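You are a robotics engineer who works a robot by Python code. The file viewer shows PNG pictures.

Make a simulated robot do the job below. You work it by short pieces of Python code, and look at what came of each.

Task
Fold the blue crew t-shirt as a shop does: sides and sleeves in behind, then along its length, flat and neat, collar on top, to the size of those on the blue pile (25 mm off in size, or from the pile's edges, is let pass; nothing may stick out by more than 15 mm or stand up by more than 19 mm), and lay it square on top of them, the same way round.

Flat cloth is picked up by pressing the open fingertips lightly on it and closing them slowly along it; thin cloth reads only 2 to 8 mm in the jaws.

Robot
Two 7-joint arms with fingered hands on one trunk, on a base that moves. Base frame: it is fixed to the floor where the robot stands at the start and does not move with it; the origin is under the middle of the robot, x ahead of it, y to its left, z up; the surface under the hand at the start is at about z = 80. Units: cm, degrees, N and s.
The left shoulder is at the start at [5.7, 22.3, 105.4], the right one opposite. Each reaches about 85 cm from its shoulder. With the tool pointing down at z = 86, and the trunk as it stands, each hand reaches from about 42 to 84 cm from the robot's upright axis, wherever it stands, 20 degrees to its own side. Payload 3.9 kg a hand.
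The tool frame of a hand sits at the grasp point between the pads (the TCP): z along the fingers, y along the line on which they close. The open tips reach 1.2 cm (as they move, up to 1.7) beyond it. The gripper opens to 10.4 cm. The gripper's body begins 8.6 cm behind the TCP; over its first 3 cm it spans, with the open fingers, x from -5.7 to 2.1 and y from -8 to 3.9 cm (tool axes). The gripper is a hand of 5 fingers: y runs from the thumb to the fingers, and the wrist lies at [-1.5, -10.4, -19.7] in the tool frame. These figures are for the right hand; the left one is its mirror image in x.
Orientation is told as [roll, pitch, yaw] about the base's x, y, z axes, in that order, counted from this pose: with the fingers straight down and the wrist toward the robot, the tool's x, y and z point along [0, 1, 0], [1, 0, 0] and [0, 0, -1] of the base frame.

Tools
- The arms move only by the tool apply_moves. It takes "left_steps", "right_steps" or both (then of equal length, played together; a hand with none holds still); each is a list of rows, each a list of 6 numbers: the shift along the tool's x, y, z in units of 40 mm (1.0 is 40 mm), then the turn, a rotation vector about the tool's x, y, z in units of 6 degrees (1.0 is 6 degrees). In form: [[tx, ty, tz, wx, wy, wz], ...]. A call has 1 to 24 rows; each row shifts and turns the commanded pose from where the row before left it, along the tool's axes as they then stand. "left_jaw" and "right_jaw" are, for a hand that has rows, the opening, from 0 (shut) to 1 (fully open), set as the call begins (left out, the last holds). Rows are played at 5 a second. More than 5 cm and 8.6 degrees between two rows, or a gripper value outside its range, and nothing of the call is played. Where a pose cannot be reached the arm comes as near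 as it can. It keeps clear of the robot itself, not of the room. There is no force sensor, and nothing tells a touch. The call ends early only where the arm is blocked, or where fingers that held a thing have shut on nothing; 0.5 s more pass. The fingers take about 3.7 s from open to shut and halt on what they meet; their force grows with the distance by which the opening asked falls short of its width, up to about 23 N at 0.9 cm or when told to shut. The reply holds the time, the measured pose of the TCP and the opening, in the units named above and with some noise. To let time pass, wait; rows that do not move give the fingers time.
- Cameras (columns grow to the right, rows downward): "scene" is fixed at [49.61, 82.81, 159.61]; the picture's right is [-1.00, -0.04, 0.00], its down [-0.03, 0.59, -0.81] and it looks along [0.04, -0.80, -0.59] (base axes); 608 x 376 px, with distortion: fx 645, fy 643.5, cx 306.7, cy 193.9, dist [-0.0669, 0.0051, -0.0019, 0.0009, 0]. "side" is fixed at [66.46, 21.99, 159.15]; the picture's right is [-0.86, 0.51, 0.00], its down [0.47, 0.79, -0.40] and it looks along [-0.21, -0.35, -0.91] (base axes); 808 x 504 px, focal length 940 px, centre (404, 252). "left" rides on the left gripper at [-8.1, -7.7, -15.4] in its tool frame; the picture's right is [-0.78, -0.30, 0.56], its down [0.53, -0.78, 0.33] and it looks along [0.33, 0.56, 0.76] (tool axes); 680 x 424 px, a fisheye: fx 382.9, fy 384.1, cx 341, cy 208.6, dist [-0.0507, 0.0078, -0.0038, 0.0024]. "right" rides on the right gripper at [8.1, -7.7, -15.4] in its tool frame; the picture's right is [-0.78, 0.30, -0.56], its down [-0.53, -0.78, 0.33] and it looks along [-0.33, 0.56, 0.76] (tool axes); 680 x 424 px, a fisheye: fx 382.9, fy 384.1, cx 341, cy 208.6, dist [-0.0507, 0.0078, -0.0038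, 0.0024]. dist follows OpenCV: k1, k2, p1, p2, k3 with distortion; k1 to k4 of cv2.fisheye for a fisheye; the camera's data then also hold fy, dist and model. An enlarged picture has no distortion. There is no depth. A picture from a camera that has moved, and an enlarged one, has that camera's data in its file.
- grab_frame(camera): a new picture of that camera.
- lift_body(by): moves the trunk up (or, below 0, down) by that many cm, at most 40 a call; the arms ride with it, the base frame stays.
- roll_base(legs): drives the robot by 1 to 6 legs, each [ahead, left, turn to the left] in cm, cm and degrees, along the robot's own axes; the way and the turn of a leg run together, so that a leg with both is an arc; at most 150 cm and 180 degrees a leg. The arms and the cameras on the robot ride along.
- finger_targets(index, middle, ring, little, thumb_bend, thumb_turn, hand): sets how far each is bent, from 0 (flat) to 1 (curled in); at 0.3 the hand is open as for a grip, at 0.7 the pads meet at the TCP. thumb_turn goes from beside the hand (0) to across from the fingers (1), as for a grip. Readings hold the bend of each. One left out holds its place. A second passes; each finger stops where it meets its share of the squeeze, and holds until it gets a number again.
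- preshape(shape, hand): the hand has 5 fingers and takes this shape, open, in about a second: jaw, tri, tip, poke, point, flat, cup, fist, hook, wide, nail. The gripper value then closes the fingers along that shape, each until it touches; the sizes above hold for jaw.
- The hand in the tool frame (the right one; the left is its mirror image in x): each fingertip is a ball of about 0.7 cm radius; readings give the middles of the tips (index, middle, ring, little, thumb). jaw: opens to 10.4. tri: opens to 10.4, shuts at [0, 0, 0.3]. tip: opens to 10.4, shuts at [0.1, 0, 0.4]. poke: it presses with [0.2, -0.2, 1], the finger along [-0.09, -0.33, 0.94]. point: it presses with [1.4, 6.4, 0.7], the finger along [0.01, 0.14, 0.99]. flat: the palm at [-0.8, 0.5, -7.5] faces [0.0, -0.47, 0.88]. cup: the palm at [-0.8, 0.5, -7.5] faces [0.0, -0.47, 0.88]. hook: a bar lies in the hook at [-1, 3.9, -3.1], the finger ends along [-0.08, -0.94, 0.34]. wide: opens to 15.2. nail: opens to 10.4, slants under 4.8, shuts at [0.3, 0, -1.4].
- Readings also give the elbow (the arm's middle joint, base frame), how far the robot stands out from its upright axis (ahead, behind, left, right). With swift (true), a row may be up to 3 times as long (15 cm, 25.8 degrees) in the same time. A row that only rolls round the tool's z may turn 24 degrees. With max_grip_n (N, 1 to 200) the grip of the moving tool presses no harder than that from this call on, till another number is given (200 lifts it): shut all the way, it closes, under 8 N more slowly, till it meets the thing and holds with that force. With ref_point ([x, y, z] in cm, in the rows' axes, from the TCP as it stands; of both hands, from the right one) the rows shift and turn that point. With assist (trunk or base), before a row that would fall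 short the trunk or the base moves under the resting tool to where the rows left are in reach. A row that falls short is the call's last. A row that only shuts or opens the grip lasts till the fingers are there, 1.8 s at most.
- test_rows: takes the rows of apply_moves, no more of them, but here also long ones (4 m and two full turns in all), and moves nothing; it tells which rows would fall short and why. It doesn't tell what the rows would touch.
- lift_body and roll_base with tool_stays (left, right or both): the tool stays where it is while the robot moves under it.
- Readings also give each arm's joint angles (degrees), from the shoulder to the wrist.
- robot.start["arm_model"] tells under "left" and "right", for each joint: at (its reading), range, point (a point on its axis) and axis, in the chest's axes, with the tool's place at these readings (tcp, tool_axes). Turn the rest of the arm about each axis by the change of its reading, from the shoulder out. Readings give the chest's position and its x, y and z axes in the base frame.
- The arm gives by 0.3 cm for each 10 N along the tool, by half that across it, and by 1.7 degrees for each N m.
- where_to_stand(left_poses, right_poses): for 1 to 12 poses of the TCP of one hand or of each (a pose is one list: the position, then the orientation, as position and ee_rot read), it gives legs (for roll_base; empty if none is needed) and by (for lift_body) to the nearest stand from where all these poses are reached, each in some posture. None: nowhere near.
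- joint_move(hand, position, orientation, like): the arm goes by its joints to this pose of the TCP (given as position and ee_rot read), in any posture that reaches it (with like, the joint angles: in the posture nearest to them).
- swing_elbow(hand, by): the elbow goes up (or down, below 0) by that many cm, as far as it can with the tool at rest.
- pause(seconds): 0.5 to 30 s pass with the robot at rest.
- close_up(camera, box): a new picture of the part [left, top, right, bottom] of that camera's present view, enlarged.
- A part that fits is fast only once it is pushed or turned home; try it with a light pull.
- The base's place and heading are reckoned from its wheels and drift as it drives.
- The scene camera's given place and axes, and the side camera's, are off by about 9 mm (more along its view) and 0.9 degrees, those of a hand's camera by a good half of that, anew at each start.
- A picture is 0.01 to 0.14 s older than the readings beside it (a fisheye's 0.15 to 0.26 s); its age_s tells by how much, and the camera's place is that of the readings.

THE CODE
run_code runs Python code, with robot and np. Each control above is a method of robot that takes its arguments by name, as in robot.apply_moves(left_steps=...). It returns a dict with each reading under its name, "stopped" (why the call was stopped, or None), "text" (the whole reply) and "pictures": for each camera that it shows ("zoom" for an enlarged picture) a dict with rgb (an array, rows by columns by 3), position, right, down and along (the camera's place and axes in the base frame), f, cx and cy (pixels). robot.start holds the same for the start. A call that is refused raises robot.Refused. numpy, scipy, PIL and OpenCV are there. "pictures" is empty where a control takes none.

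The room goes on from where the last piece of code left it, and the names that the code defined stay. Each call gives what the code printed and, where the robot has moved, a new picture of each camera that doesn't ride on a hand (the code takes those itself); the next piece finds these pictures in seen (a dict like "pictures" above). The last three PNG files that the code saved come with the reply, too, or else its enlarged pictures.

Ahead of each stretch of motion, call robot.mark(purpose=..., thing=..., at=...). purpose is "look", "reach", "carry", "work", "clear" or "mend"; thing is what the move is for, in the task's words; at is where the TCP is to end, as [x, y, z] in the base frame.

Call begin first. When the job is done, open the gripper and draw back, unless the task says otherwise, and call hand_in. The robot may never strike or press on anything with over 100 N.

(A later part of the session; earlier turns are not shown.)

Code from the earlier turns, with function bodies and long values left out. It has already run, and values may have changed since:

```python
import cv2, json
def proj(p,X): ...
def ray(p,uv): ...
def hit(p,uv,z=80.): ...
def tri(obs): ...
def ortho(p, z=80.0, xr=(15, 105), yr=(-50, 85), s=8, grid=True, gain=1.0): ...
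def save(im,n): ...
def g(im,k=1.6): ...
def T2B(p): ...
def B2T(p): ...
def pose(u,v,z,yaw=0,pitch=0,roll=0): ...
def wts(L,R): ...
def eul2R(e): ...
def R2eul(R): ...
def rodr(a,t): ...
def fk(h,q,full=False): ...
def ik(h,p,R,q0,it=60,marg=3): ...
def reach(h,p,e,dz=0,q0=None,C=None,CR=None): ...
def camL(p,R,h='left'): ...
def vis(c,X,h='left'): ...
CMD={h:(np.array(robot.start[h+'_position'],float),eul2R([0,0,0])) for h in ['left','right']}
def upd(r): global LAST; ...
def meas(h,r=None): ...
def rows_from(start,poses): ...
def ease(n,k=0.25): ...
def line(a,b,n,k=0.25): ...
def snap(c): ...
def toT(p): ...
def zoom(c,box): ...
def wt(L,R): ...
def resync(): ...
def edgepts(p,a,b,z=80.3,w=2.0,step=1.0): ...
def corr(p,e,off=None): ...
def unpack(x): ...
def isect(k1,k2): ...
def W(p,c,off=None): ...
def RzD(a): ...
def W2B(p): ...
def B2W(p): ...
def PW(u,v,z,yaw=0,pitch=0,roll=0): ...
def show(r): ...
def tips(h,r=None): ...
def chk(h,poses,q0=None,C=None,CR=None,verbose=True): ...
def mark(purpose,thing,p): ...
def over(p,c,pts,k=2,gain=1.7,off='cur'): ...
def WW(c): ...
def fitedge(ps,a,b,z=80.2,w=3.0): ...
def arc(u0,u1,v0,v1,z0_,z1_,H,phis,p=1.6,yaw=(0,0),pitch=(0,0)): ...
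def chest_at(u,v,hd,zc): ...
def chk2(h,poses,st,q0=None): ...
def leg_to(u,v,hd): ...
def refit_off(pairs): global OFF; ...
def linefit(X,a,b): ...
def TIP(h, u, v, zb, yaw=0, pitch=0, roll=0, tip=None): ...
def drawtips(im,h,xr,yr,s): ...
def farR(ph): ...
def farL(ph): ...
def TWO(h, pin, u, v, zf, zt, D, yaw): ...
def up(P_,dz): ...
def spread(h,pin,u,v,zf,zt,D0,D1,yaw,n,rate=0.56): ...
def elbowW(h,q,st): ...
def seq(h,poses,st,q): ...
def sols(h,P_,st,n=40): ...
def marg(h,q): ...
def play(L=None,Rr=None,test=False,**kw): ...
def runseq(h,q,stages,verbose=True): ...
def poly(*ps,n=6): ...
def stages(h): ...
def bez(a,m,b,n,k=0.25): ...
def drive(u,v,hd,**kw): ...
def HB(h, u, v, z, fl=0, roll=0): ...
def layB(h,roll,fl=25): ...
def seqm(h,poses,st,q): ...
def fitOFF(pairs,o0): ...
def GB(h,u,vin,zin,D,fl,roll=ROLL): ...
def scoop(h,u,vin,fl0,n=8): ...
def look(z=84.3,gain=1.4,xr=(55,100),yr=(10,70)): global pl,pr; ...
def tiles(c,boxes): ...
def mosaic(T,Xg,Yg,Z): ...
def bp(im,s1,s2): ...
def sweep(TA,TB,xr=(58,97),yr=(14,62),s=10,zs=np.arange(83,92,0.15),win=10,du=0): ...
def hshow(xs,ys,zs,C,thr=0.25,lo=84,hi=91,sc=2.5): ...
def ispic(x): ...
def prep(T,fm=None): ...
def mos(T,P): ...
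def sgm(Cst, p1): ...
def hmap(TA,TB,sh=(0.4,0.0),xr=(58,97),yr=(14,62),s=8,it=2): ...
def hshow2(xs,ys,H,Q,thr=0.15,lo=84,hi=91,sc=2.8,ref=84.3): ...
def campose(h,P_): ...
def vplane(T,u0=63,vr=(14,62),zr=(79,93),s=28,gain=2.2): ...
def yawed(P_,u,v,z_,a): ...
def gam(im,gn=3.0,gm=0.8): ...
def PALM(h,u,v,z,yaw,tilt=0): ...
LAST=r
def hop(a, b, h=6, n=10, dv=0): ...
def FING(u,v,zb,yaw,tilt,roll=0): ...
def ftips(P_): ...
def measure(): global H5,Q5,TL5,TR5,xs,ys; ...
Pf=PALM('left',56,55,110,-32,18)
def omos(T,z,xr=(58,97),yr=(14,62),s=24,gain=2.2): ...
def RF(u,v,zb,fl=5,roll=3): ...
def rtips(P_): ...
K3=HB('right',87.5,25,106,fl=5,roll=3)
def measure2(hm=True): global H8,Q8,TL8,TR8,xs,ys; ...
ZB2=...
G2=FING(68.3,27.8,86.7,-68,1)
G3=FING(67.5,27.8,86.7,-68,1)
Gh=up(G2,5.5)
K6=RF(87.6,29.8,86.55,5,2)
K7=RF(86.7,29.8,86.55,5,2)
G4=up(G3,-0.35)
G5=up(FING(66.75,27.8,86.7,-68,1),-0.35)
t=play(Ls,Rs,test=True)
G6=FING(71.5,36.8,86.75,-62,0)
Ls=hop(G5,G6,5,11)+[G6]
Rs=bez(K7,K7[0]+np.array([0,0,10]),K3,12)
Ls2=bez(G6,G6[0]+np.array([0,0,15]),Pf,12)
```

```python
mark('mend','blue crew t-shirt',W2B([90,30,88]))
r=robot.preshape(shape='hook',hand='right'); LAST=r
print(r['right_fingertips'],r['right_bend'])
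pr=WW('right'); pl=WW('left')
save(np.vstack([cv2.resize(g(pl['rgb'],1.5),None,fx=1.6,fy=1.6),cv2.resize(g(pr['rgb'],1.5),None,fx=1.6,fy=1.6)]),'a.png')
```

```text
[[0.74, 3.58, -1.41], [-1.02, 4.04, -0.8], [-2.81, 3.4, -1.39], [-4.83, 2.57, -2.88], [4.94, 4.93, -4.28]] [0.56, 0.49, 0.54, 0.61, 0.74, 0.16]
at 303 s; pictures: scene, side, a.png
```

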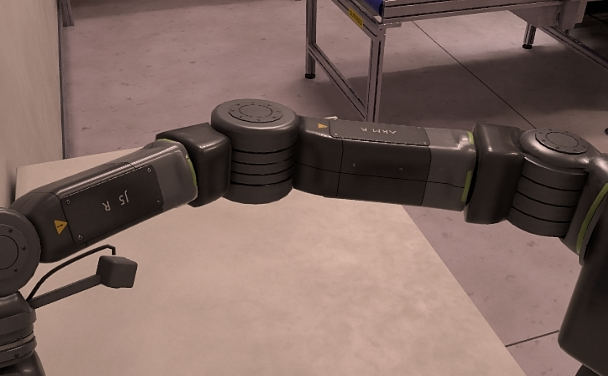

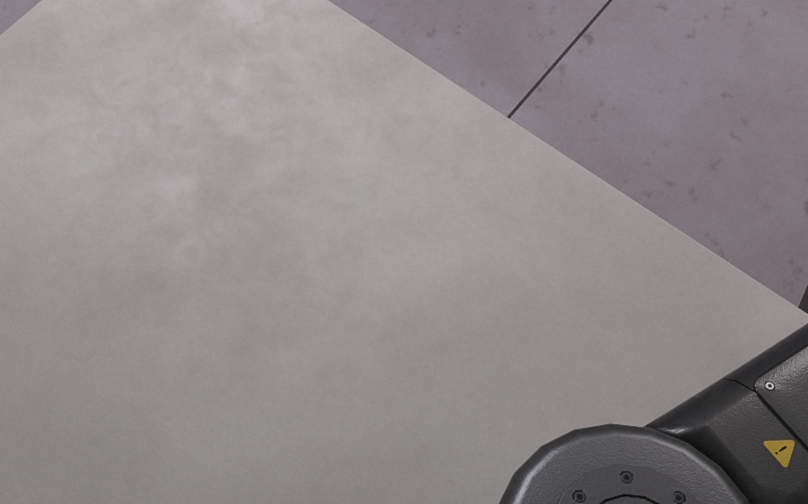

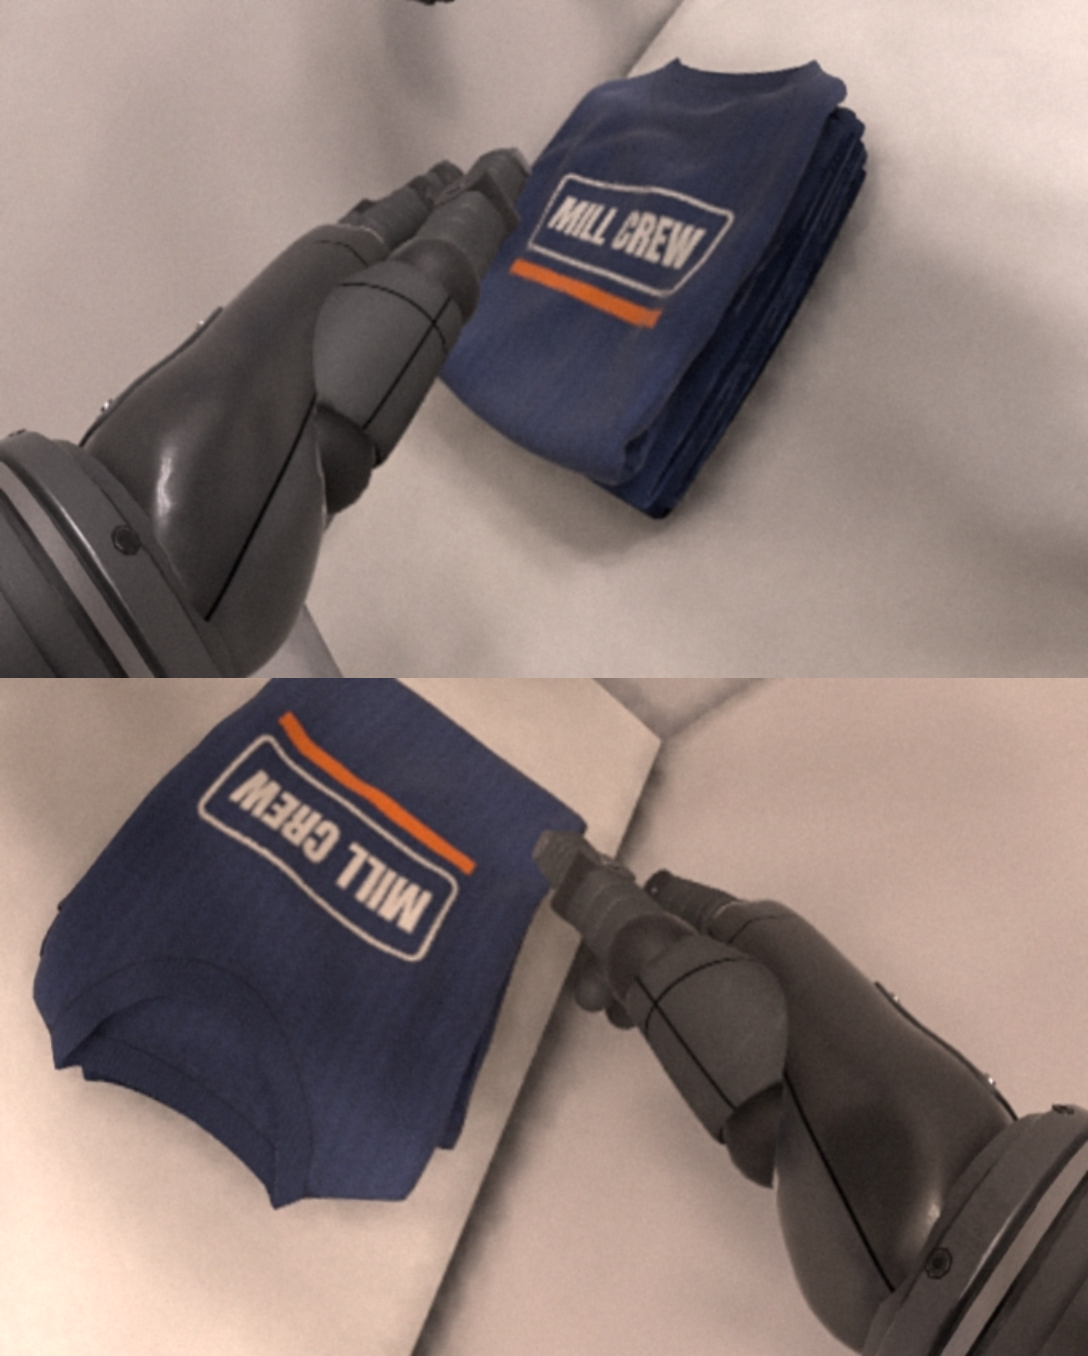

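```python
resync()
FH=np.array(LAST['right_fingertips'])
def HK(u,v,zc,yaw=8,pitch=-5):
    R=PW(0,0,0,yaw,pitch)[1]
    return (W2B([u,v,zc])-R@FH[1],R)
def htips(P_): return np.array([B2W(P_[0]+P_[1]@t) for t in FH])
Hs=HK(93.0,29.8,89.2)
print(htips(Hs).round(1),B2W(Hs[0]+Hs[1]@np.array([-1,7.4,-5])),campose('right',Hs))
Rs=bez(CMD['right'],Hs[0]+np.array([0,0,11]),Hs,15)
print([htips(s)[1].round(1).tolist() for s in Rs]); chk('right',Rs+[HK(88.4,29.8,86.6)])
t=play(None,Rs,test=True)
if 'every row' in t['text']:
    mark('mend','blue crew t-shirt',Hs[0]); r=play(None,Rs); print(tips('right'),LAST['right_fingertips'])
    pr=WW('right'); pl=WW('left')
    save(np.vstack([cv2.resize(g(pl['rgb'],1.5),None,fx=1.6,fy=1.6),cv2.resize(g(pr['rgb'],1.5),None,fx=1.6,fy=1.6)]),'a.png')
    ZH=tiles('right',[[290,150,450,310]])[0]; im=gam(ZH['rgb'],2.4)
    for t_ in tips('right'):
        q=proj(ZH,t_).astype(int); cv2.circle(im,(int(q[0]),int(q[1])),5,(0,255,0),-1)
    save(np.hstack([im,gam(zoom('left',[310,0,410,100])['rgb'],2.2)]),'b.png')
```

```text
[[92.2 31.5 89.8]
 [93.  29.8 89.2]
 [92.6 27.9 89.7]
 [91.9 25.8 91.1]
 [92.7 35.8 92.7]] [95.95 30.23 93.68] (array([ 78.89,  37.03, 102.72]), array([ 0.66, -0.24, -0.71]))
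[[88.7, 29.4, 106.3], [89.0, 29.8, 105.7], [89.6, 30.2, 104.7], [90.2, 30.7, 103.6], [90.8, 31.0, 102.3], [91.3, 31.2, 101.0], [91.7, 31.4, 99.7], [92.1, 31.4, 98.2], [92.5, 31.3, 96.8], [92.7, 31.1, 95.3], [92.9, 30.9, 93.7], [93.0, 30.5, 92.0], [93.0, 30.2, 90.7], [93.0, 29.9, 89.7], [93.0, 29.8, 89.2]]
right [np.float64(0.0), np.float64(0.0), np.float64(0.0), np.float64(0.0), np.float64(0.0), np.float64(0.0), np.float64(0.0), np.float64(1.3), np.float64(2.9), np.float64(4.4), np.float64(5.8), np.float64(7.1), np.float64(8.1), np.float64(8.7), np.float64(9.0), np.float64(9.7)] [  99.   45. -144.   81.  -28.   -7.  169.]
right hand would fall short: row 11, 12, 13, 14, 15 (row 11: joint 5, 7 at its end (1 is at the shoulder); short by 0.8 cm and 4.0 degrees; another posture of the arm reaches the last pose; with assist the robot looks for a place from which the rows are in reach)
right fingertips at the last pose, as now bent (base frame): [[74.4, 62.9, 89.7], [75.7, 61.6, 89.2], [76.0, 59.7, 89.7], [76.1, 57.5, 91.1], [73.3, 67.0, 92.7]]
at 303 s; pictures: scene, side
```

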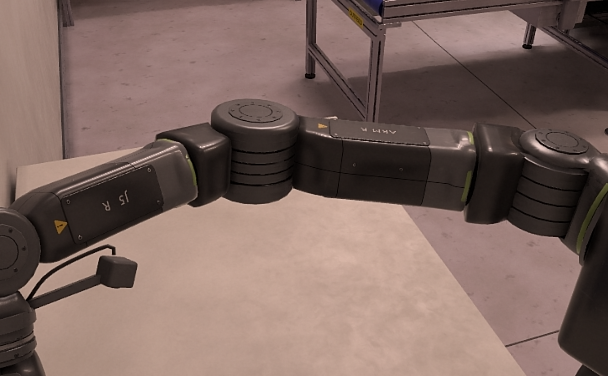

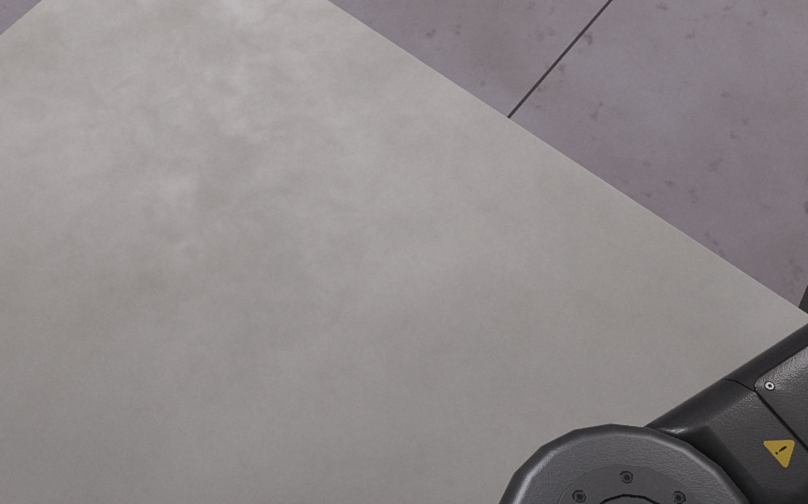

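```python
import io,contextlib
def HK(u,v,zc,yaw=8,pitch=-5,roll=0):
    R=PW(0,0,0,yaw,pitch,roll)[1]
    return (W2B([u,v,zc])-R@FH[1],R)
for yaw,pitch,roll in [(20,-5,0),(30,-5,0),(40,-5,0),(20,-15,0),(30,-15,0),(30,-10,-10),(20,-10,-10),(20,-10,10),(30,-5,10),(10,-20,0)]:
    Hs=HK(93.0,29.8,89.2,yaw,pitch,roll)
    Rs=bez(CMD['right'],Hs[0]+np.array([0,0,11]),Hs,13)+line(Hs,HK(92.6,29.8,86.55,yaw,pitch,roll),2)+line(HK(92.6,29.8,86.55,yaw,pitch,roll),HK(88.4,29.8,86.6,yaw,pitch,roll),3)
    e,q=chk('right',Rs,verbose=False)
    with contextlib.redirect_stdout(io.StringIO()):
        try: tx=play(None,Rs,test=True)['text'][:110]
        except Exception as ex: tx=str(ex)[:100]
    print((yaw,pitch,roll),e,q.round(0),tx.split('\n')[0])
```

```text
(20, -5, 0) 7.3 [ 102.   45. -144.   79.  -38.    2.  169.] right hand would fall short: row 11, 12, 13 (row 11: joint 5, 7 at its end (1 is at the shoulder); short by 0.
(30, -5, 0) 5.0 [ 103.   45. -144.   80.  -46.    5.  169.] every row is in reach
(40, -5, 0) 2.6 [ 105.   46. -144.   81.  -53.    7.  169.] every row is in reach
(20, -15, 0) 6.0 [ 101.   44. -140.   97.   14.  -40.  116.] right hand would fall short: row 11, 12, 13 (row 11: joint 5, 7 at its end (1 is at the shoulder); short by 0.
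(30, -15, 0) 3.6 [ 103.   46. -144.   96.    4.  -29.  117.] every row is in reach
(30, -10, -10) 2.4 [  23.   17.    0.   95. -161.   68.  169.] right hand would fall short: row 12, 13, 17 (row 12: joint 5, 7 at its end (1 is at the shoulder); short by 0.
(20, -10, -10) 9.9 [ 100.   45. -144.   79.  -44.   -3.  169.] right hand would fall short: row 10, 11, 12, 13 (row 10: joint 5, 7 at its end (1 is at the shoulder); short b
(20, -10, 10) 4.0 [ 105.   46. -143.   94.   17.  -25.  119.] every row is in reach
(30, -5, 10) 2.4 [ 104.   47. -144.   82.  -41.    3.  169.] every row is in reach
(10, -20, 0) 6.4 [  98.   39. -139.   98.   13.  -55.  125.] right hand would fall short: row 10, 11, 12, 13 (row 10: joint 5, 7 at its end (1 is at the shoulder); short b
at 303 s; pictures: scene, side
```

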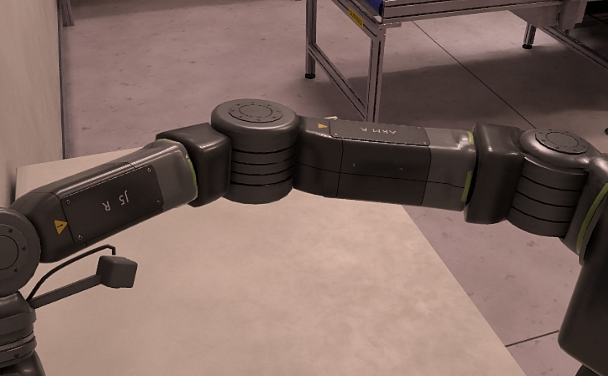

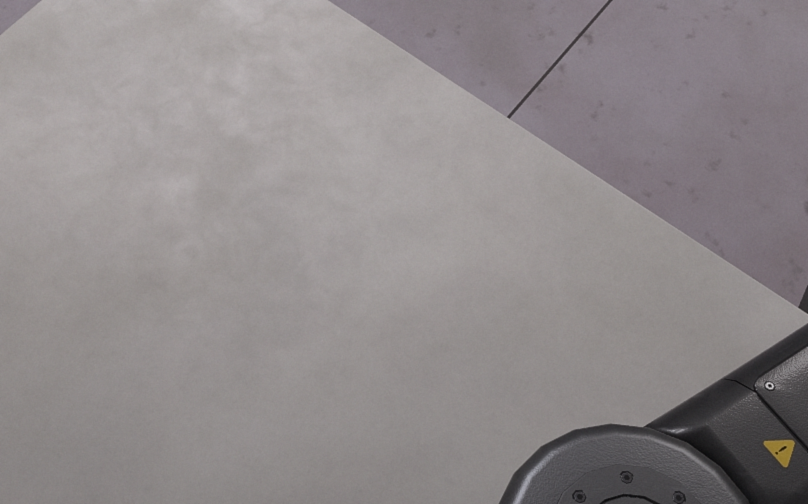

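```python
rng=np.random.default_rng(0); lim=np.array(robot.start['arm_model']['right']['range']); print(lim)
for yaw in (10,30):
    P_=HK(92,29.8,87,yaw,-5); sols=[]
    for i in range(60):
        q0=rng.uniform(lim[:,0],lim[:,1])*0.9
        e,q=chk('right',[P_,P_],q0=q0,verbose=False)
        e,q=chk('right',[P_],q0=q,verbose=False)
        if e<0.1: sols.append(q.round(0))
    sols.sort(key=lambda q:(q[5]>0,q[2]))
    print(yaw); 
    for q in sols: print(q)
```

```text
[[ -66.  170.]
 [ -23.  147.]
 [-147.  147.]
 [   2.  144.]
 [-164.  164.]
 [-115.  115.]
 [-172.  172.]]
10
[ 106.   34. -144.   85.   48.  -35.  101.]
[ 106.   34. -144.   85.   48.  -35.  101.]
[ 105.   35. -143.   85.   48.  -36.  100.]
[ 101.   38. -135.   85.   47.  -40.   94.]
[  91.   44. -117.   85.   44.  -47.   84.]
[  91.   44. -116.   85.   44.  -48.   83.]
[ 69.  46. -83.  85.  37. -58.  68.]
[ 69.  46. -82.  85.  36. -58.  67.]
[ 57.  44. -64.  85.  31. -63.  59.]
[ 38.  28. -26.  85.  15. -73.  35.]
[ 34.  13.  -6.  85.   3. -76.  18.]
[ 34.  13.  -5.  85.   2. -76.  17.]
[ 34.   2.   7.  85.  -7. -75.   6.]
[ 34.   0.   9.  85.  -8. -75.   3.]
[ 36.  -9.  21.  85. -16. -73.  -7.]
[ 37. -11.  23.  85. -17. -72.  -9.]
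[ 38. -12.  25.  85. -18. -72. -11.]
[ 41. -17.  33.  85. -23. -69. -17.]
[105. -20. 143.  85. -45. -24. -94.]
[105. -20. 143.  85. -45. -24. -94.]
[ 106.   34. -144.   85. -132.   35.  -79.]
[ 104.   36. -139.   85. -133.   38.  -83.]
[ 104.   36. -139.   85. -133.   38.  -83.]
[  53.   42.  -57.   85. -151.   65. -125.]
[  41.   32.  -33.   85. -161.   71. -140.]
[ 39. -14.  28.  85. 160.  71. 167.]
[ 40. -17.  32.  85. 158.  70. 164.]
[ 42. -20.  36.  85. 155.  68. 160.]
[ 43. -20.  37.  85. 155.  68. 160.]
[ 43. -20.  37.  85. 155.  68. 160.]
[106. -20. 143.  85. 136.  23.  85.]
[105. -20. 143.  85. 135.  24.  86.]
30
[  95.   48. -123.   83.   56.  -27.   58.]
[  94.   49. -121.   83.   56.  -28.   57.]
[  91.   49. -117.   83.   56.  -30.   55.]
[ 77.  52. -94.  83.  54. -38.  44.]
[ 73.  52. -88.  83.  53. -40.  42.]
[ 61.  51. -70.  83.  50. -46.  34.]
[ 53.  48. -57.  83.  47. -51.  29.]
[ 49.  46. -50.  83.  45. -53.  26.]
[ 42.  40. -36.  83.  40. -59.  18.]
[ 41.  39. -33.  83.  39. -60.  17.]
[ 38.  35. -26.  83.  36. -63.  12.]
[ 38.  35. -26.  83.  36. -63.  12.]
[ 36.  30. -18.  83.  32. -66.   7.]
[ 35.  26. -13.  83.  29. -69.   3.]
[ 35.  27. -13.  83.  29. -68.   3.]
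[ 34.  23.  -8.  83.  26. -70.  -1.]
[ 34.  22.  -7.  83.  25. -71.  -2.]
[ 33.  15.   2.  83.  19. -74.  -9.]
[ 34.   9.   9.  83.  14. -76. -16.]
[ 38.  -3.  25.  83.   3. -78. -30.]
[ 43. -12.  38.  83.  -6. -77. -41.]
[ 47. -16.  45.  83. -11. -77. -47.]
[ 100.  -17.  133.   83.  -50.  -46. -101.]
[ 105.  -13.  141.   83.  -53.  -40. -107.]
[ 104.   42. -141.   83. -127.   19. -108.]
[ 102.   44. -136.   83. -126.   21. -112.]
[  99.   46. -131.   83. -125.   24. -116.]
[  86.   51. -109.   83. -125.   33. -129.]
[  81.   52. -101.   83. -126.   36. -133.]
[  71.   52.  -85.   83. -128.   41. -140.]
[  64.   51.  -75.   83. -129.   45. -144.]
[  37.   34.  -24.   83. -145.   64. -169.]
[104. -14. 139.  83. 128.  42.  74.]
[104. -14. 139.  83. 128.  42.  74.]
[106. -11. 144.  83. 127.  39.  71.]
[106. -11. 144.  83. 127.  39.  71.]
at 303 s; pictures: none, as the robot has not moved
```

```python
Cc=np.array(LAST['chest position']); CRr=np.array(LAST['chest axes']).T
def fkw(h,q):
    p,R=fk(h,q)[:2]; return Cc+CRr@p, CRr@R
qa=np.array(LAST['right_joint angles'])
box=np.array([[x,y,z] for x in(-5.9,5.7) for y in(-5.2,7.4) for z in(-12.9,-0.3)]+[[8.1,-7.7,-15.4]])
for tgt in [HK(92.5,29.8,96,10,-5),HK(89,29.8,98,10,-8)]:
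    e,qb=chk('right',[tgt],q0=[75,46,-85,85,37,-58,68],verbose=False); print(e,qb.round(0))
    for s in np.linspace(0,1,9):
        p,R=fkw('right',qa+(qb-qa)*s); pts=np.array([B2W(p+R@b) for b in box]); ft=np.array([B2W(p+R@b) for b in FH])
        print(round(s,2),B2W(p).round(1),'box umax %.1f zmin %.1f'%(pts[:,0].max(),pts[:,2].min()),'tips umax %.1f'%ft[:,0].max(),'vmax %.1f'%pts[:,1].max())
print(tips('left'))
```

```text
0.0 [ 80.  49. -84.  89.  46. -65.  63.]
0.0 [ 87.3  25.  106.2] box umax 93.2 zmin 105.5 tips umax 92.0 vmax 33.6
0.12 [ 88.2  33.1 108.6] box umax 94.2 zmin 106.6 tips umax 92.4 vmax 40.2
0.25 [ 89.4  38.8 112.4] box umax 95.1 zmin 108.5 tips umax 93.3 vmax 45.7
0.38 [ 91.6  41.5 115.7] box umax 97.7 zmin 111.1 tips umax 95.2 vmax 48.2
0.5 [ 94.5  41.5 116.8] box umax 101.2 zmin 112.3 tips umax 97.8 vmax 48.2
0.62 [ 97.   39.6 114.6] box umax 104.3 zmin 110.3 tips umax 99.8 vmax 46.4
0.75 [ 97.6  36.8 109.2] box umax 105.3 zmin 105.1 tips umax 100.5 vmax 43.6
0.88 [ 94.8  33.6 101.9] box umax 102.9 zmin 99.2 tips umax 98.4 vmax 40.4
1.0 [88.4 30.1 94.8] box umax 96.7 zmin 94.7 tips umax 92.5 vmax 37.0
0.0 [ 80.  52. -83. 100.  41. -70.  70.]
0.0 [ 87.3  25.  106.2] box umax 93.2 zmin 105.5 tips umax 92.0 vmax 33.6
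0.12 [ 87.9  33.3 108.6] box umax 93.8 zmin 106.6 tips umax 92.0 vmax 40.4
0.25 [ 88.5  39.1 112.5] box umax 94.2 zmin 108.7 tips umax 92.3 vmax 45.9
0.38 [ 89.9  42.  116. ] box umax 95.9 zmin 111.4 tips umax 93.6 vmax 48.6
0.5 [ 92.1  42.2 117.4] box umax 98.8 zmin 112.9 tips umax 95.5 vmax 48.8
0.62 [ 94.   40.5 115.5] box umax 101.4 zmin 111.1 tips umax 97.0 vmax 47.1
0.75 [ 94.2  37.7 110.4] box umax 102.0 zmin 106.1 tips umax 97.1 vmax 44.4
0.88 [ 91.3  34.2 103.4] box umax 99.4 zmin 100.5 tips umax 94.8 vmax 41.0
1.0 [85.  30.1 96.6] box umax 93.2 zmin 96.2 tips umax 89.0 vmax 37.0
[[ 63.27  47.91 106.97]
 [ 65.37  49.39 106.4 ]
 [ 65.87  51.72 106.68]
 [ 64.96  54.83 107.51]
 [ 58.09  47.9  108.16]]
at 303 s; pictures: none, as the robot has not moved
```

```python
r=robot.finger_targets(hand='right',index=0.03,ring=0.03,little=0.03); LAST=r; resync()
print(r['right_fingertips'],r['right_bend'])
FH=np.array(LAST['right_fingertips'])
YW,PT=42,-5
Hs=HK(92.9,30.3,89.0,YW,PT)
print(htips(Hs).round(1))
Rs=bez(CMD['right'],Hs[0]+np.array([0,0,11]),Hs,13)
print([htips(s)[:,0].max().round(1) for s in Rs])
H1_=HK(92.5,30.3,86.3,YW,PT); H2_=HK(91.2,30.3,86.58,YW,PT); H3_=HK(88.1,30.3,86.62,YW,PT)
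St=line(Hs,H1_,3)+[HK(91.85,30.3,86.3,YW,PT),H2_]+line(H2_,H3_,5)
t=play(None,Rs+St,test=True)
if 'every row' in t['text'] and max(htips(s)[:,0].max() for s in Rs)<99 and abs(FH[1][1]-4)<1:
    mark('mend','blue crew t-shirt',Hs[0]); r=play(None,Rs); print(tips('right'),LAST['right_fingertips'])
    pr=WW('right'); pl=WW('left')
    save(np.vstack([cv2.resize(g(pl['rgb'],1.5),None,fx=1.6,fy=1.6),cv2.resize(g(pr['rgb'],1.5),None,fx=1.6,fy=1.6)]),'a.png')
    ZH=tiles('right',[[290,150,450,310]])[0]; im=gam(ZH['rgb'],2.4)
    for t_ in tips('right'):
        q=proj(ZH,t_).astype(int); cv2.circle(im,(int(q[0]),int(q[1])),5,(0,255,0),-1)
    save(np.hstack([im,gam(zoom('left',[310,0,410,100])['rgb'],2.2)]),'b.png')
```

```text
[[0.89, 5.69, -1.06], [-0.95, 3.73, -1.09], [-2.96, 6.0, -1.08], [-4.93, 4.29, -2.51], [4.94, 4.93, -4.28]] [0.35, 0.53, 0.31, 0.46, 0.74, 0.14]
[[93.1 33.  89.1]
 [92.9 30.3 89. ]
 [95.9 30.3 89.2]
 [95.9 27.6 90.5]
 [89.6 35.3 92.3]]
[np.float64(92.5), np.float64(92.9), np.float64(93.5), np.float64(94.1), np.float64(94.6), np.float64(95.0), np.float64(95.3), np.float64(95.6), np.float64(95.8), np.float64(95.9), np.float64(95.9), np.float64(95.9), np.float64(95.9)]
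every row is in reach
right fingertips at the last pose, as now bent (base frame): [[70.2, 63.0, 86.8], [71.0, 60.2, 86.6], [73.8, 61.4, 86.8], [74.7, 58.9, 88.1], [66.1, 63.7, 89.8]]
t 309.9 stopped None
left W [ 56.2   53.82 102.51] rot [ -0.1 -10.4 -32. ] open 0.0 err [-0.01  0.04  0.  ] q [109.1, 48.5, -109.2, 123.6, 75.3, -34.3, 29.0]
right W [89.61 28.61 87.64] rot [ 0.1 -5.  42.3] open 4.71 err [0.04 0.03 0.05] q [39.2, 25.3, -7.9, 75.9, -141.2, 71.2, 163.3]
base W [20.75 31.93] 24.5 chest [ 18.83  31.   119.42] 1.6
[[95.6  35.58 90.56]
 [92.94 30.34 89.05]
 [98.67 32.51 90.42]
 [98.54 29.43 91.68]
 [89.66 35.31 92.34]] [[1.14, 9.34, -2.11], [-0.95, 3.73, -1.09], [-3.2, 9.53, -1.96], [-5.39, 7.48, -3.41], [4.94, 4.93, -4.28]]
at 310 s; pictures: scene, side, a.png, b.png
```

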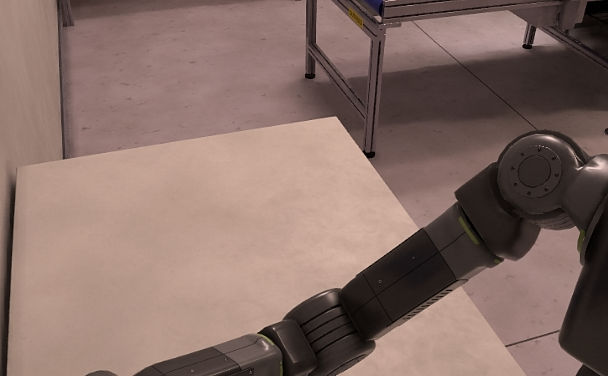

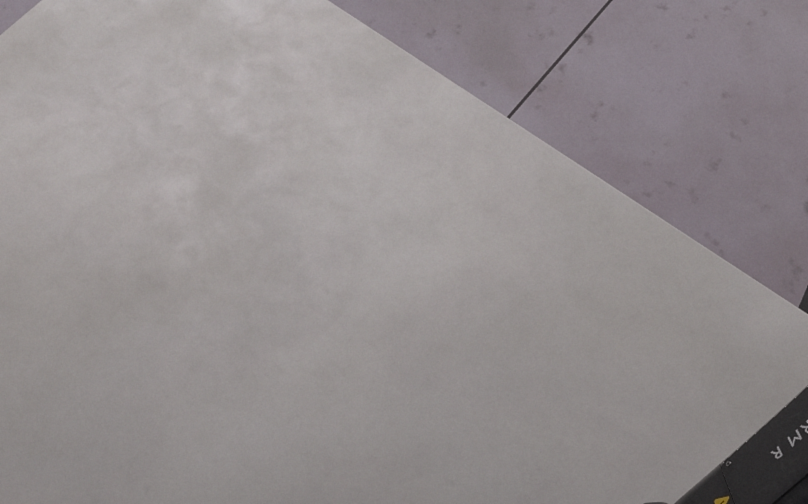

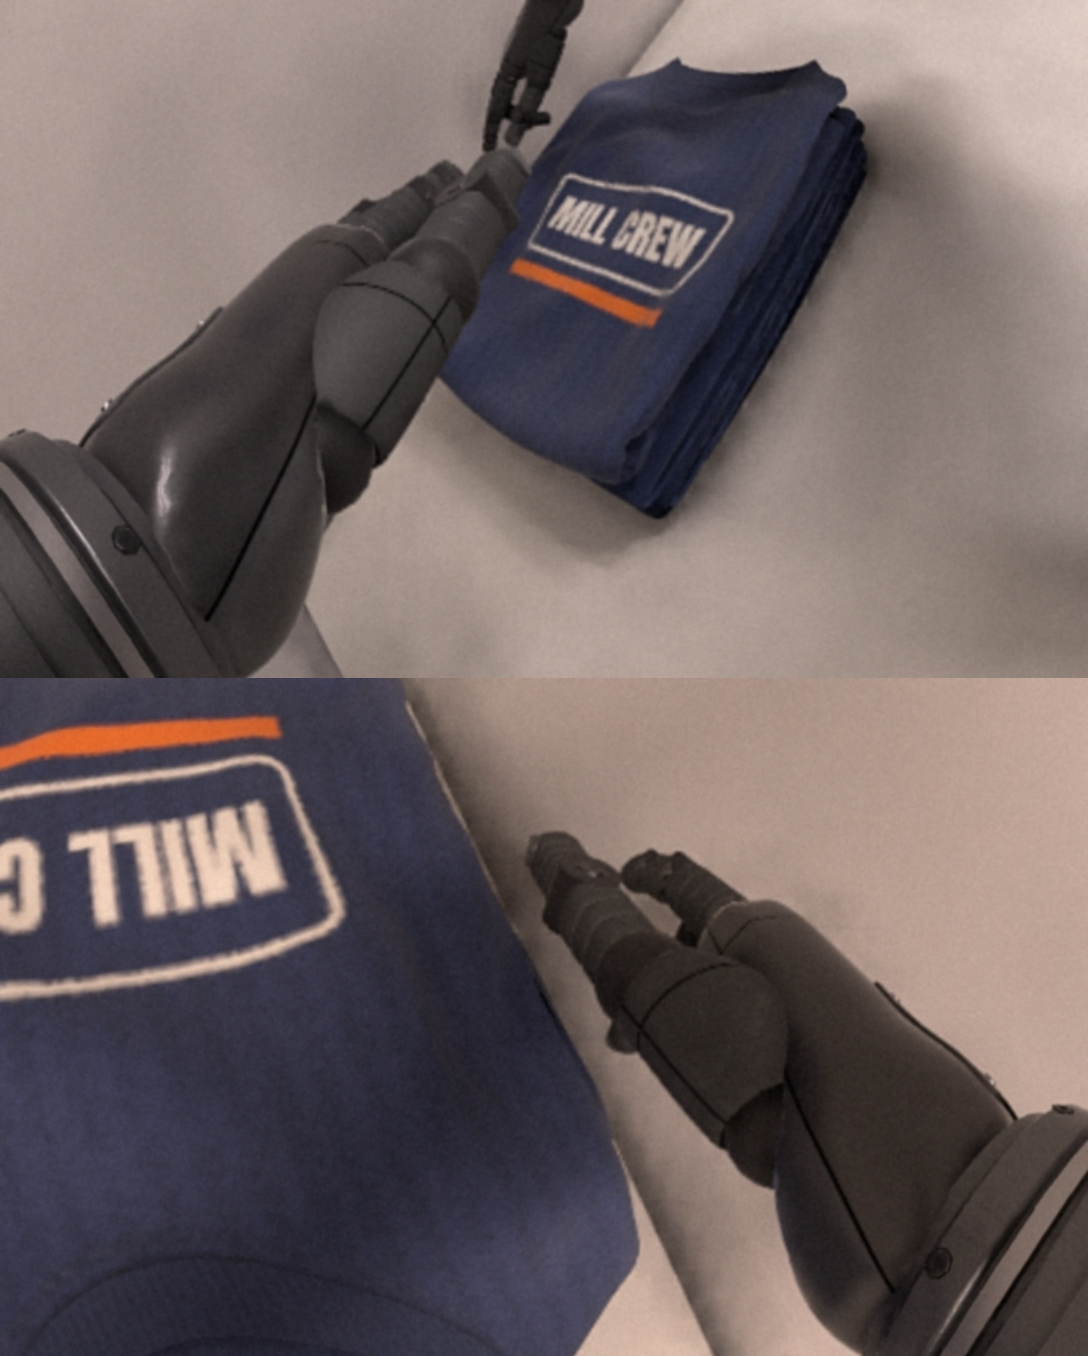

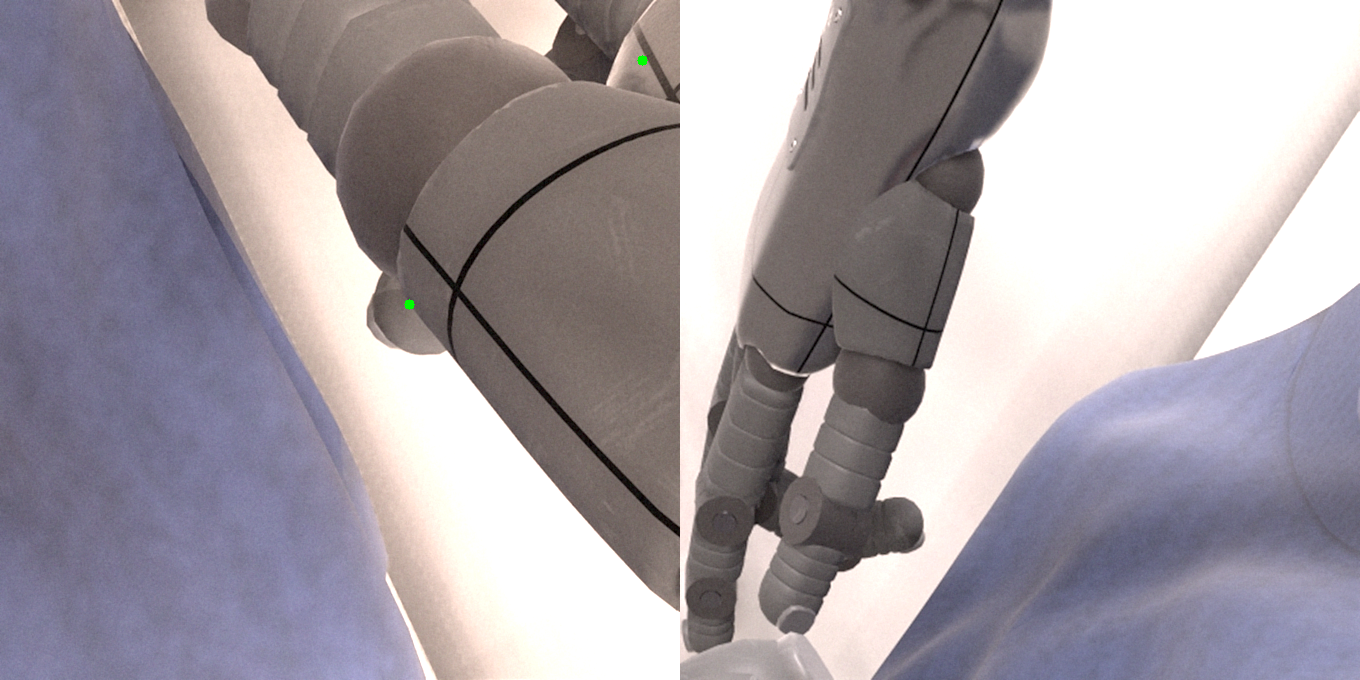

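```python
for p_,zt in [((325,400),86.3),((370,505),86.3),((300,400),87.4),((215,200),86.3)]: print(p_,hit(ZH,np.array([p_],float),zt)[0])
FH=np.array(LAST['right_fingertips'])
H1_=HK(92.55,30.2,86.3,YW,PT); H2_=HK(91.15,30.1,86.58,YW,PT); H3_=HK(88.2,29.9,86.62,YW,PT)
St=line(CMD['right'],H1_,3)+[HK(91.85,30.15,86.3,YW,PT),H2_]+line(H2_,H3_,5)
print(htips(H3_).round(1))
t=play(None,St,test=True)
if 'every row' in t['text']:
    mark('mend','blue crew t-shirt',H3_[0]); r=play(None,St); print(tips('right'),LAST['right_fingertips'][1])
    pr=WW('right'); pl=WW('left')
    save(np.hstack([gam(zoom('right',[250,130,490,370])['rgb'],2.4),gam(zoom('left',[310,10,430,130])['rgb'],2.2)]),'b.png')
```

```text
(325, 400) [93.49 29.76 86.3 ]
(370, 505) [93.44 28.12 86.3 ]
(300, 400) [91.97 29.82 87.4 ]
(215, 200) [93.14 33.11 86.3 ]
[[90.9 35.1 88.1]
 [88.2 29.9 86.6]
 [93.9 32.  88. ]
 [93.8 29.  89.3]
 [84.9 34.9 89.9]]
every row is in reach
right fingertips at the last pose, as now bent (base frame): [[71.8, 65.8, 88.1], [71.2, 59.9, 86.6], [75.8, 64.0, 88.0], [76.7, 61.0, 89.2], [66.4, 63.4, 89.8]]
t 312.4 stopped None
left W [ 56.2   53.84 102.5 ] rot [ -0.2 -10.5 -32. ] open 0.0 err [-0.01  0.05 -0.01] q [109.2, 48.4, -109.2, 123.5, 75.5, -34.3, 28.8]
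right W [84.93 28.25 85.44] rot [ 0.  -5.4 42.1] open 4.71 err [0.06 0.07 0.23] q [29.1, 25.1, -5.3, 87.9, -143.4, 71.9, 166.9]
base W [20.75 31.93] 24.5 chest [ 18.79  31.   119.38] 1.6
[[90.93 35.2  88.42]
 [88.35 29.98 86.91]
 [93.98 32.11 88.29]
 [93.83 29.03 89.54]
 [84.97 34.94 90.16]] [-1.01, 3.82, -1.12]
at 312 s; pictures: scene, side, b.png
```

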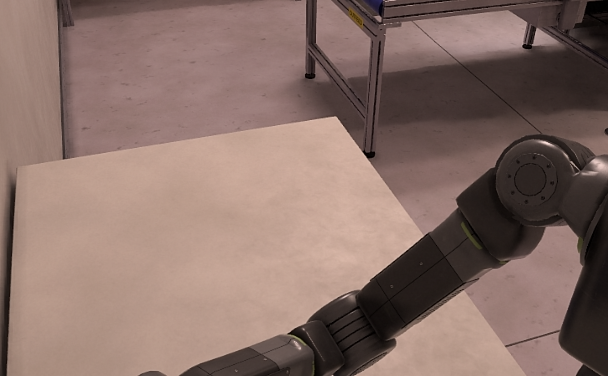

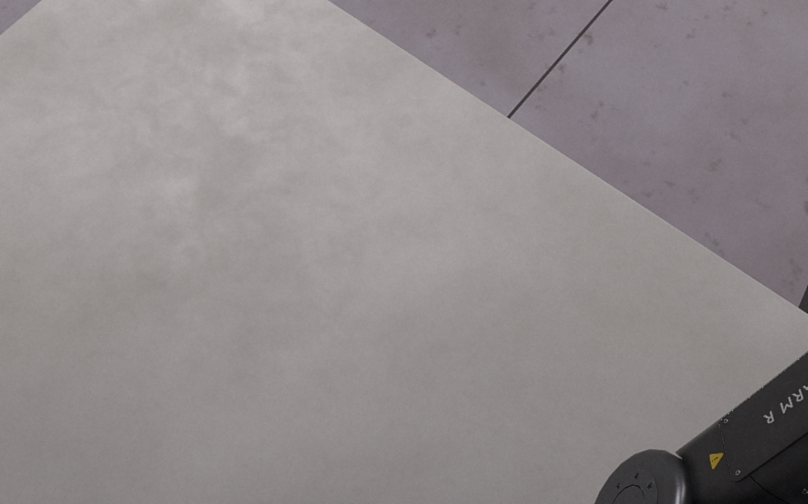

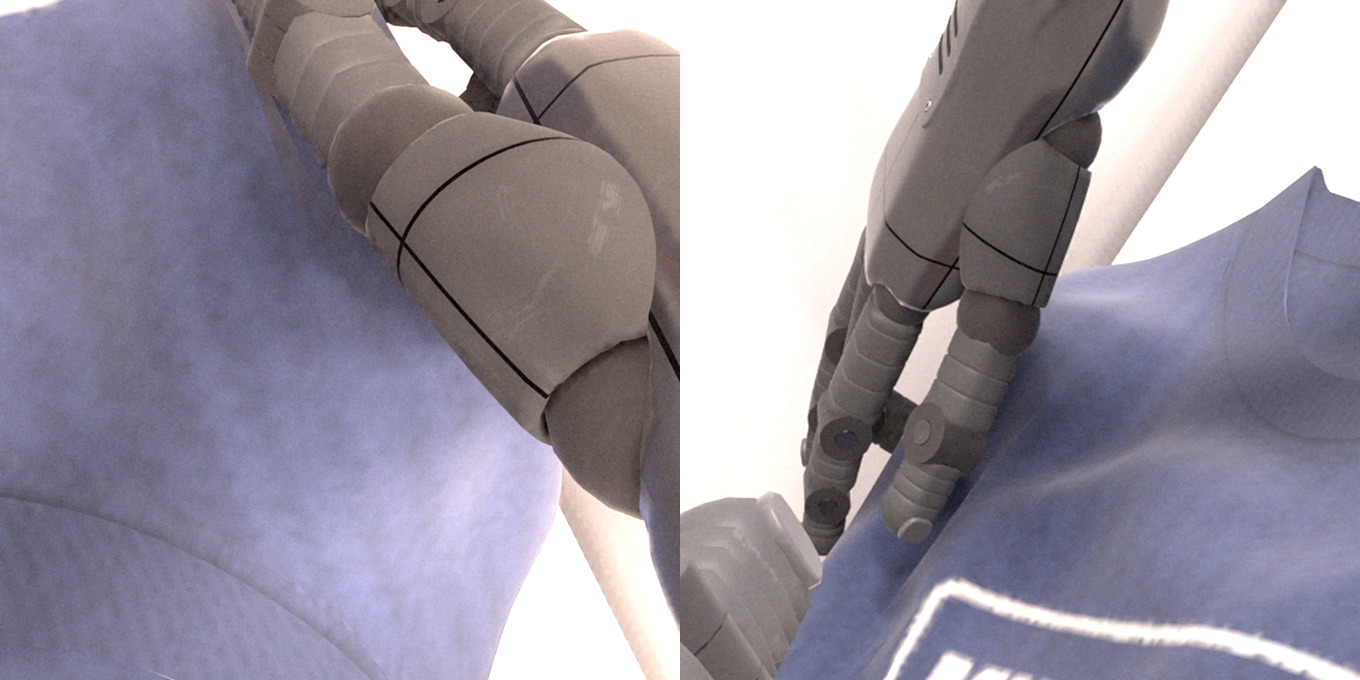

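```python
H4_=HK(88.4,29.9,87.45,YW,PT); H5_=HK(92.7,30.4,88.4,YW,PT); K8=HB('right',85.5,26,106,fl=5,roll=3)
K8=PW(85.5,26,106,65,-3)
Rs=[H4_]+line(H4_,H5_,5,0.2)+bez(H5_,H5_[0]+np.array([0,0,11]),K8,10)
print([htips(s)[:,0].max().round(1) for s in Rs])
t=play(None,Rs,test=True)
if 'every row' in t['text']:
    mark('clear','blue crew t-shirt',K8[0]); r=play(None,Rs)
    pr=WW('right'); pl=WW('left'); print(pr['position'],proj(pr,np.array([[92,28,86.3],[63,26,86.3],[91,55,87],[77,19,86]])))
    save(np.vstack([cv2.resize(g(pl['rgb'],1.5),None,fx=1.6,fy=1.6),cv2.resize(g(pr['rgb'],1.5),None,fx=1.6,fy=1.6)]),'a.png')
```

```text
[np.float64(94.1), np.float64(94.8), np.float64(95.8), np.float64(96.8), np.float64(97.8), np.float64(98.4), np.float64(98.4), np.float64(98.2), np.float64(97.9), np.float64(97.6), np.float64(97.0), np.float64(96.4), np.float64(95.6), np.float64(94.6), np.float64(93.9), np.float64(93.5)]
every row is in reach
right fingertips at the last pose, as now bent (base frame): [[69.6, 64.5, 108.6], [71.4, 59.0, 107.3], [73.9, 64.5, 108.5], [76.0, 62.1, 109.8], [65.5, 60.3, 110.4]]
t 316.0 stopped None
left W [ 56.21  53.81 102.51] rot [ -0.1 -10.4 -32. ] open 0.0 err [-0.    0.02  0.  ] q [109.2, 48.5, -109.2, 123.6, 75.4, -34.3, 28.9]
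right W [ 85.52  26.   105.99] rot [ 0. -3. 65.] open 4.71 err [ 0.02  0.   -0.01] q [57.5, 32.4, -6.7, 80.2, -121.8, 100.4, 151.8]
base W [20.75 31.93] 24.5 chest [ 18.84  30.98 119.38] 1.6
[ 74.46  21.9  121.07] [[283.01 306.66]
 [ -3.9  291.96]
 [274.92  90.78]
 [136.7  393.49]]
at 316 s; pictures: scene, side, a.png
```

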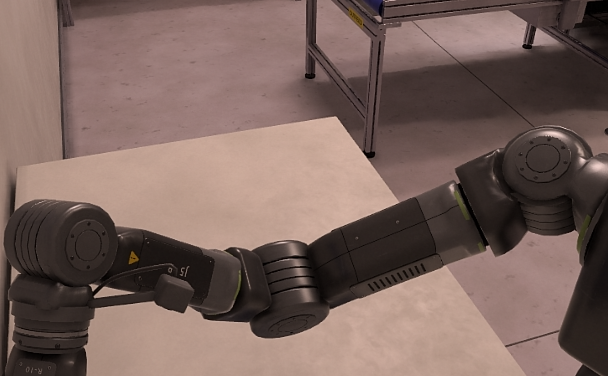

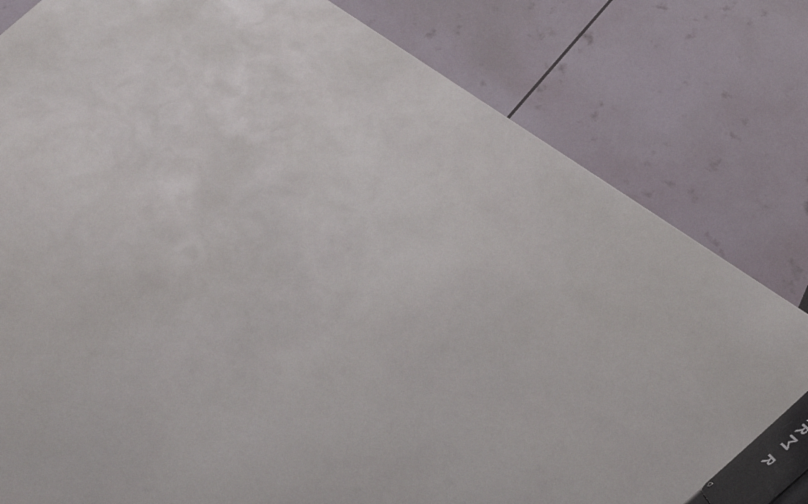

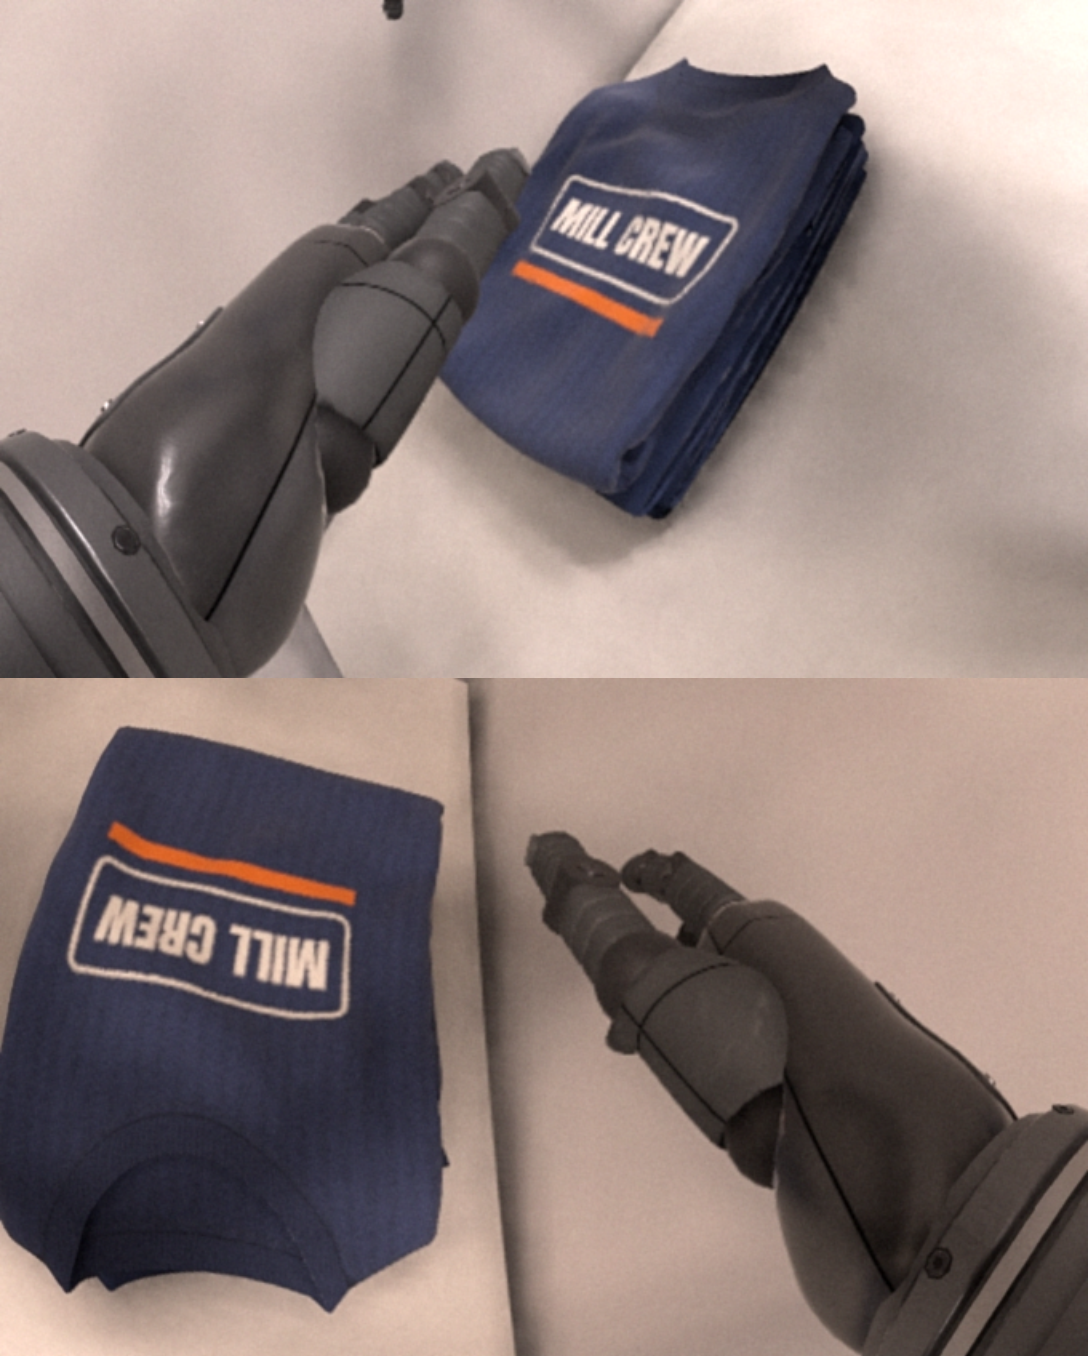

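```python
TL10=tiles('left',[[430,20,560,150],[330,20,470,160],[270,140,420,290],[340,190,490,340],[380,110,520,250]])
TR10=tiles('right',[[0,20,180,200],[130,30,300,200],[0,170,180,350],[150,160,310,320],[0,260,160,420],[140,250,310,420]])
save(np.vstack([np.hstack([gam(TL8[0]['rgb'],2.4),gam(TL10[0]['rgb'],2.4)]),np.hstack([gam(TL8[3]['rgb'],2.4),gam(TL10[3]['rgb'],2.4)])]),'a.png')
save(omos(TR10,86.5),'b.png')
best=None
for sh in [(0,0),(0.2,0.2),(0.4,0.4),(0.6,0.6)]:
    xs,ys,H_,Q_=hmap(TL10,TR10,sh=sh,it=2); q=Q_[64:250,56:300].mean(); print(sh,q)
    if best is None or q>best[0]: best=(q,sh,H_,Q_)
save(hshow2(xs,ys,best[2],best[3],ref=85.7),'c.png')
```

```text
(0, 0) 0.46349058
(0.2, 0.2) 0.52328026
(0.4, 0.4) 0.40649194
(0.6, 0.6) 0.36636817
at 316 s; pictures: a.png, b.png, c.png
```

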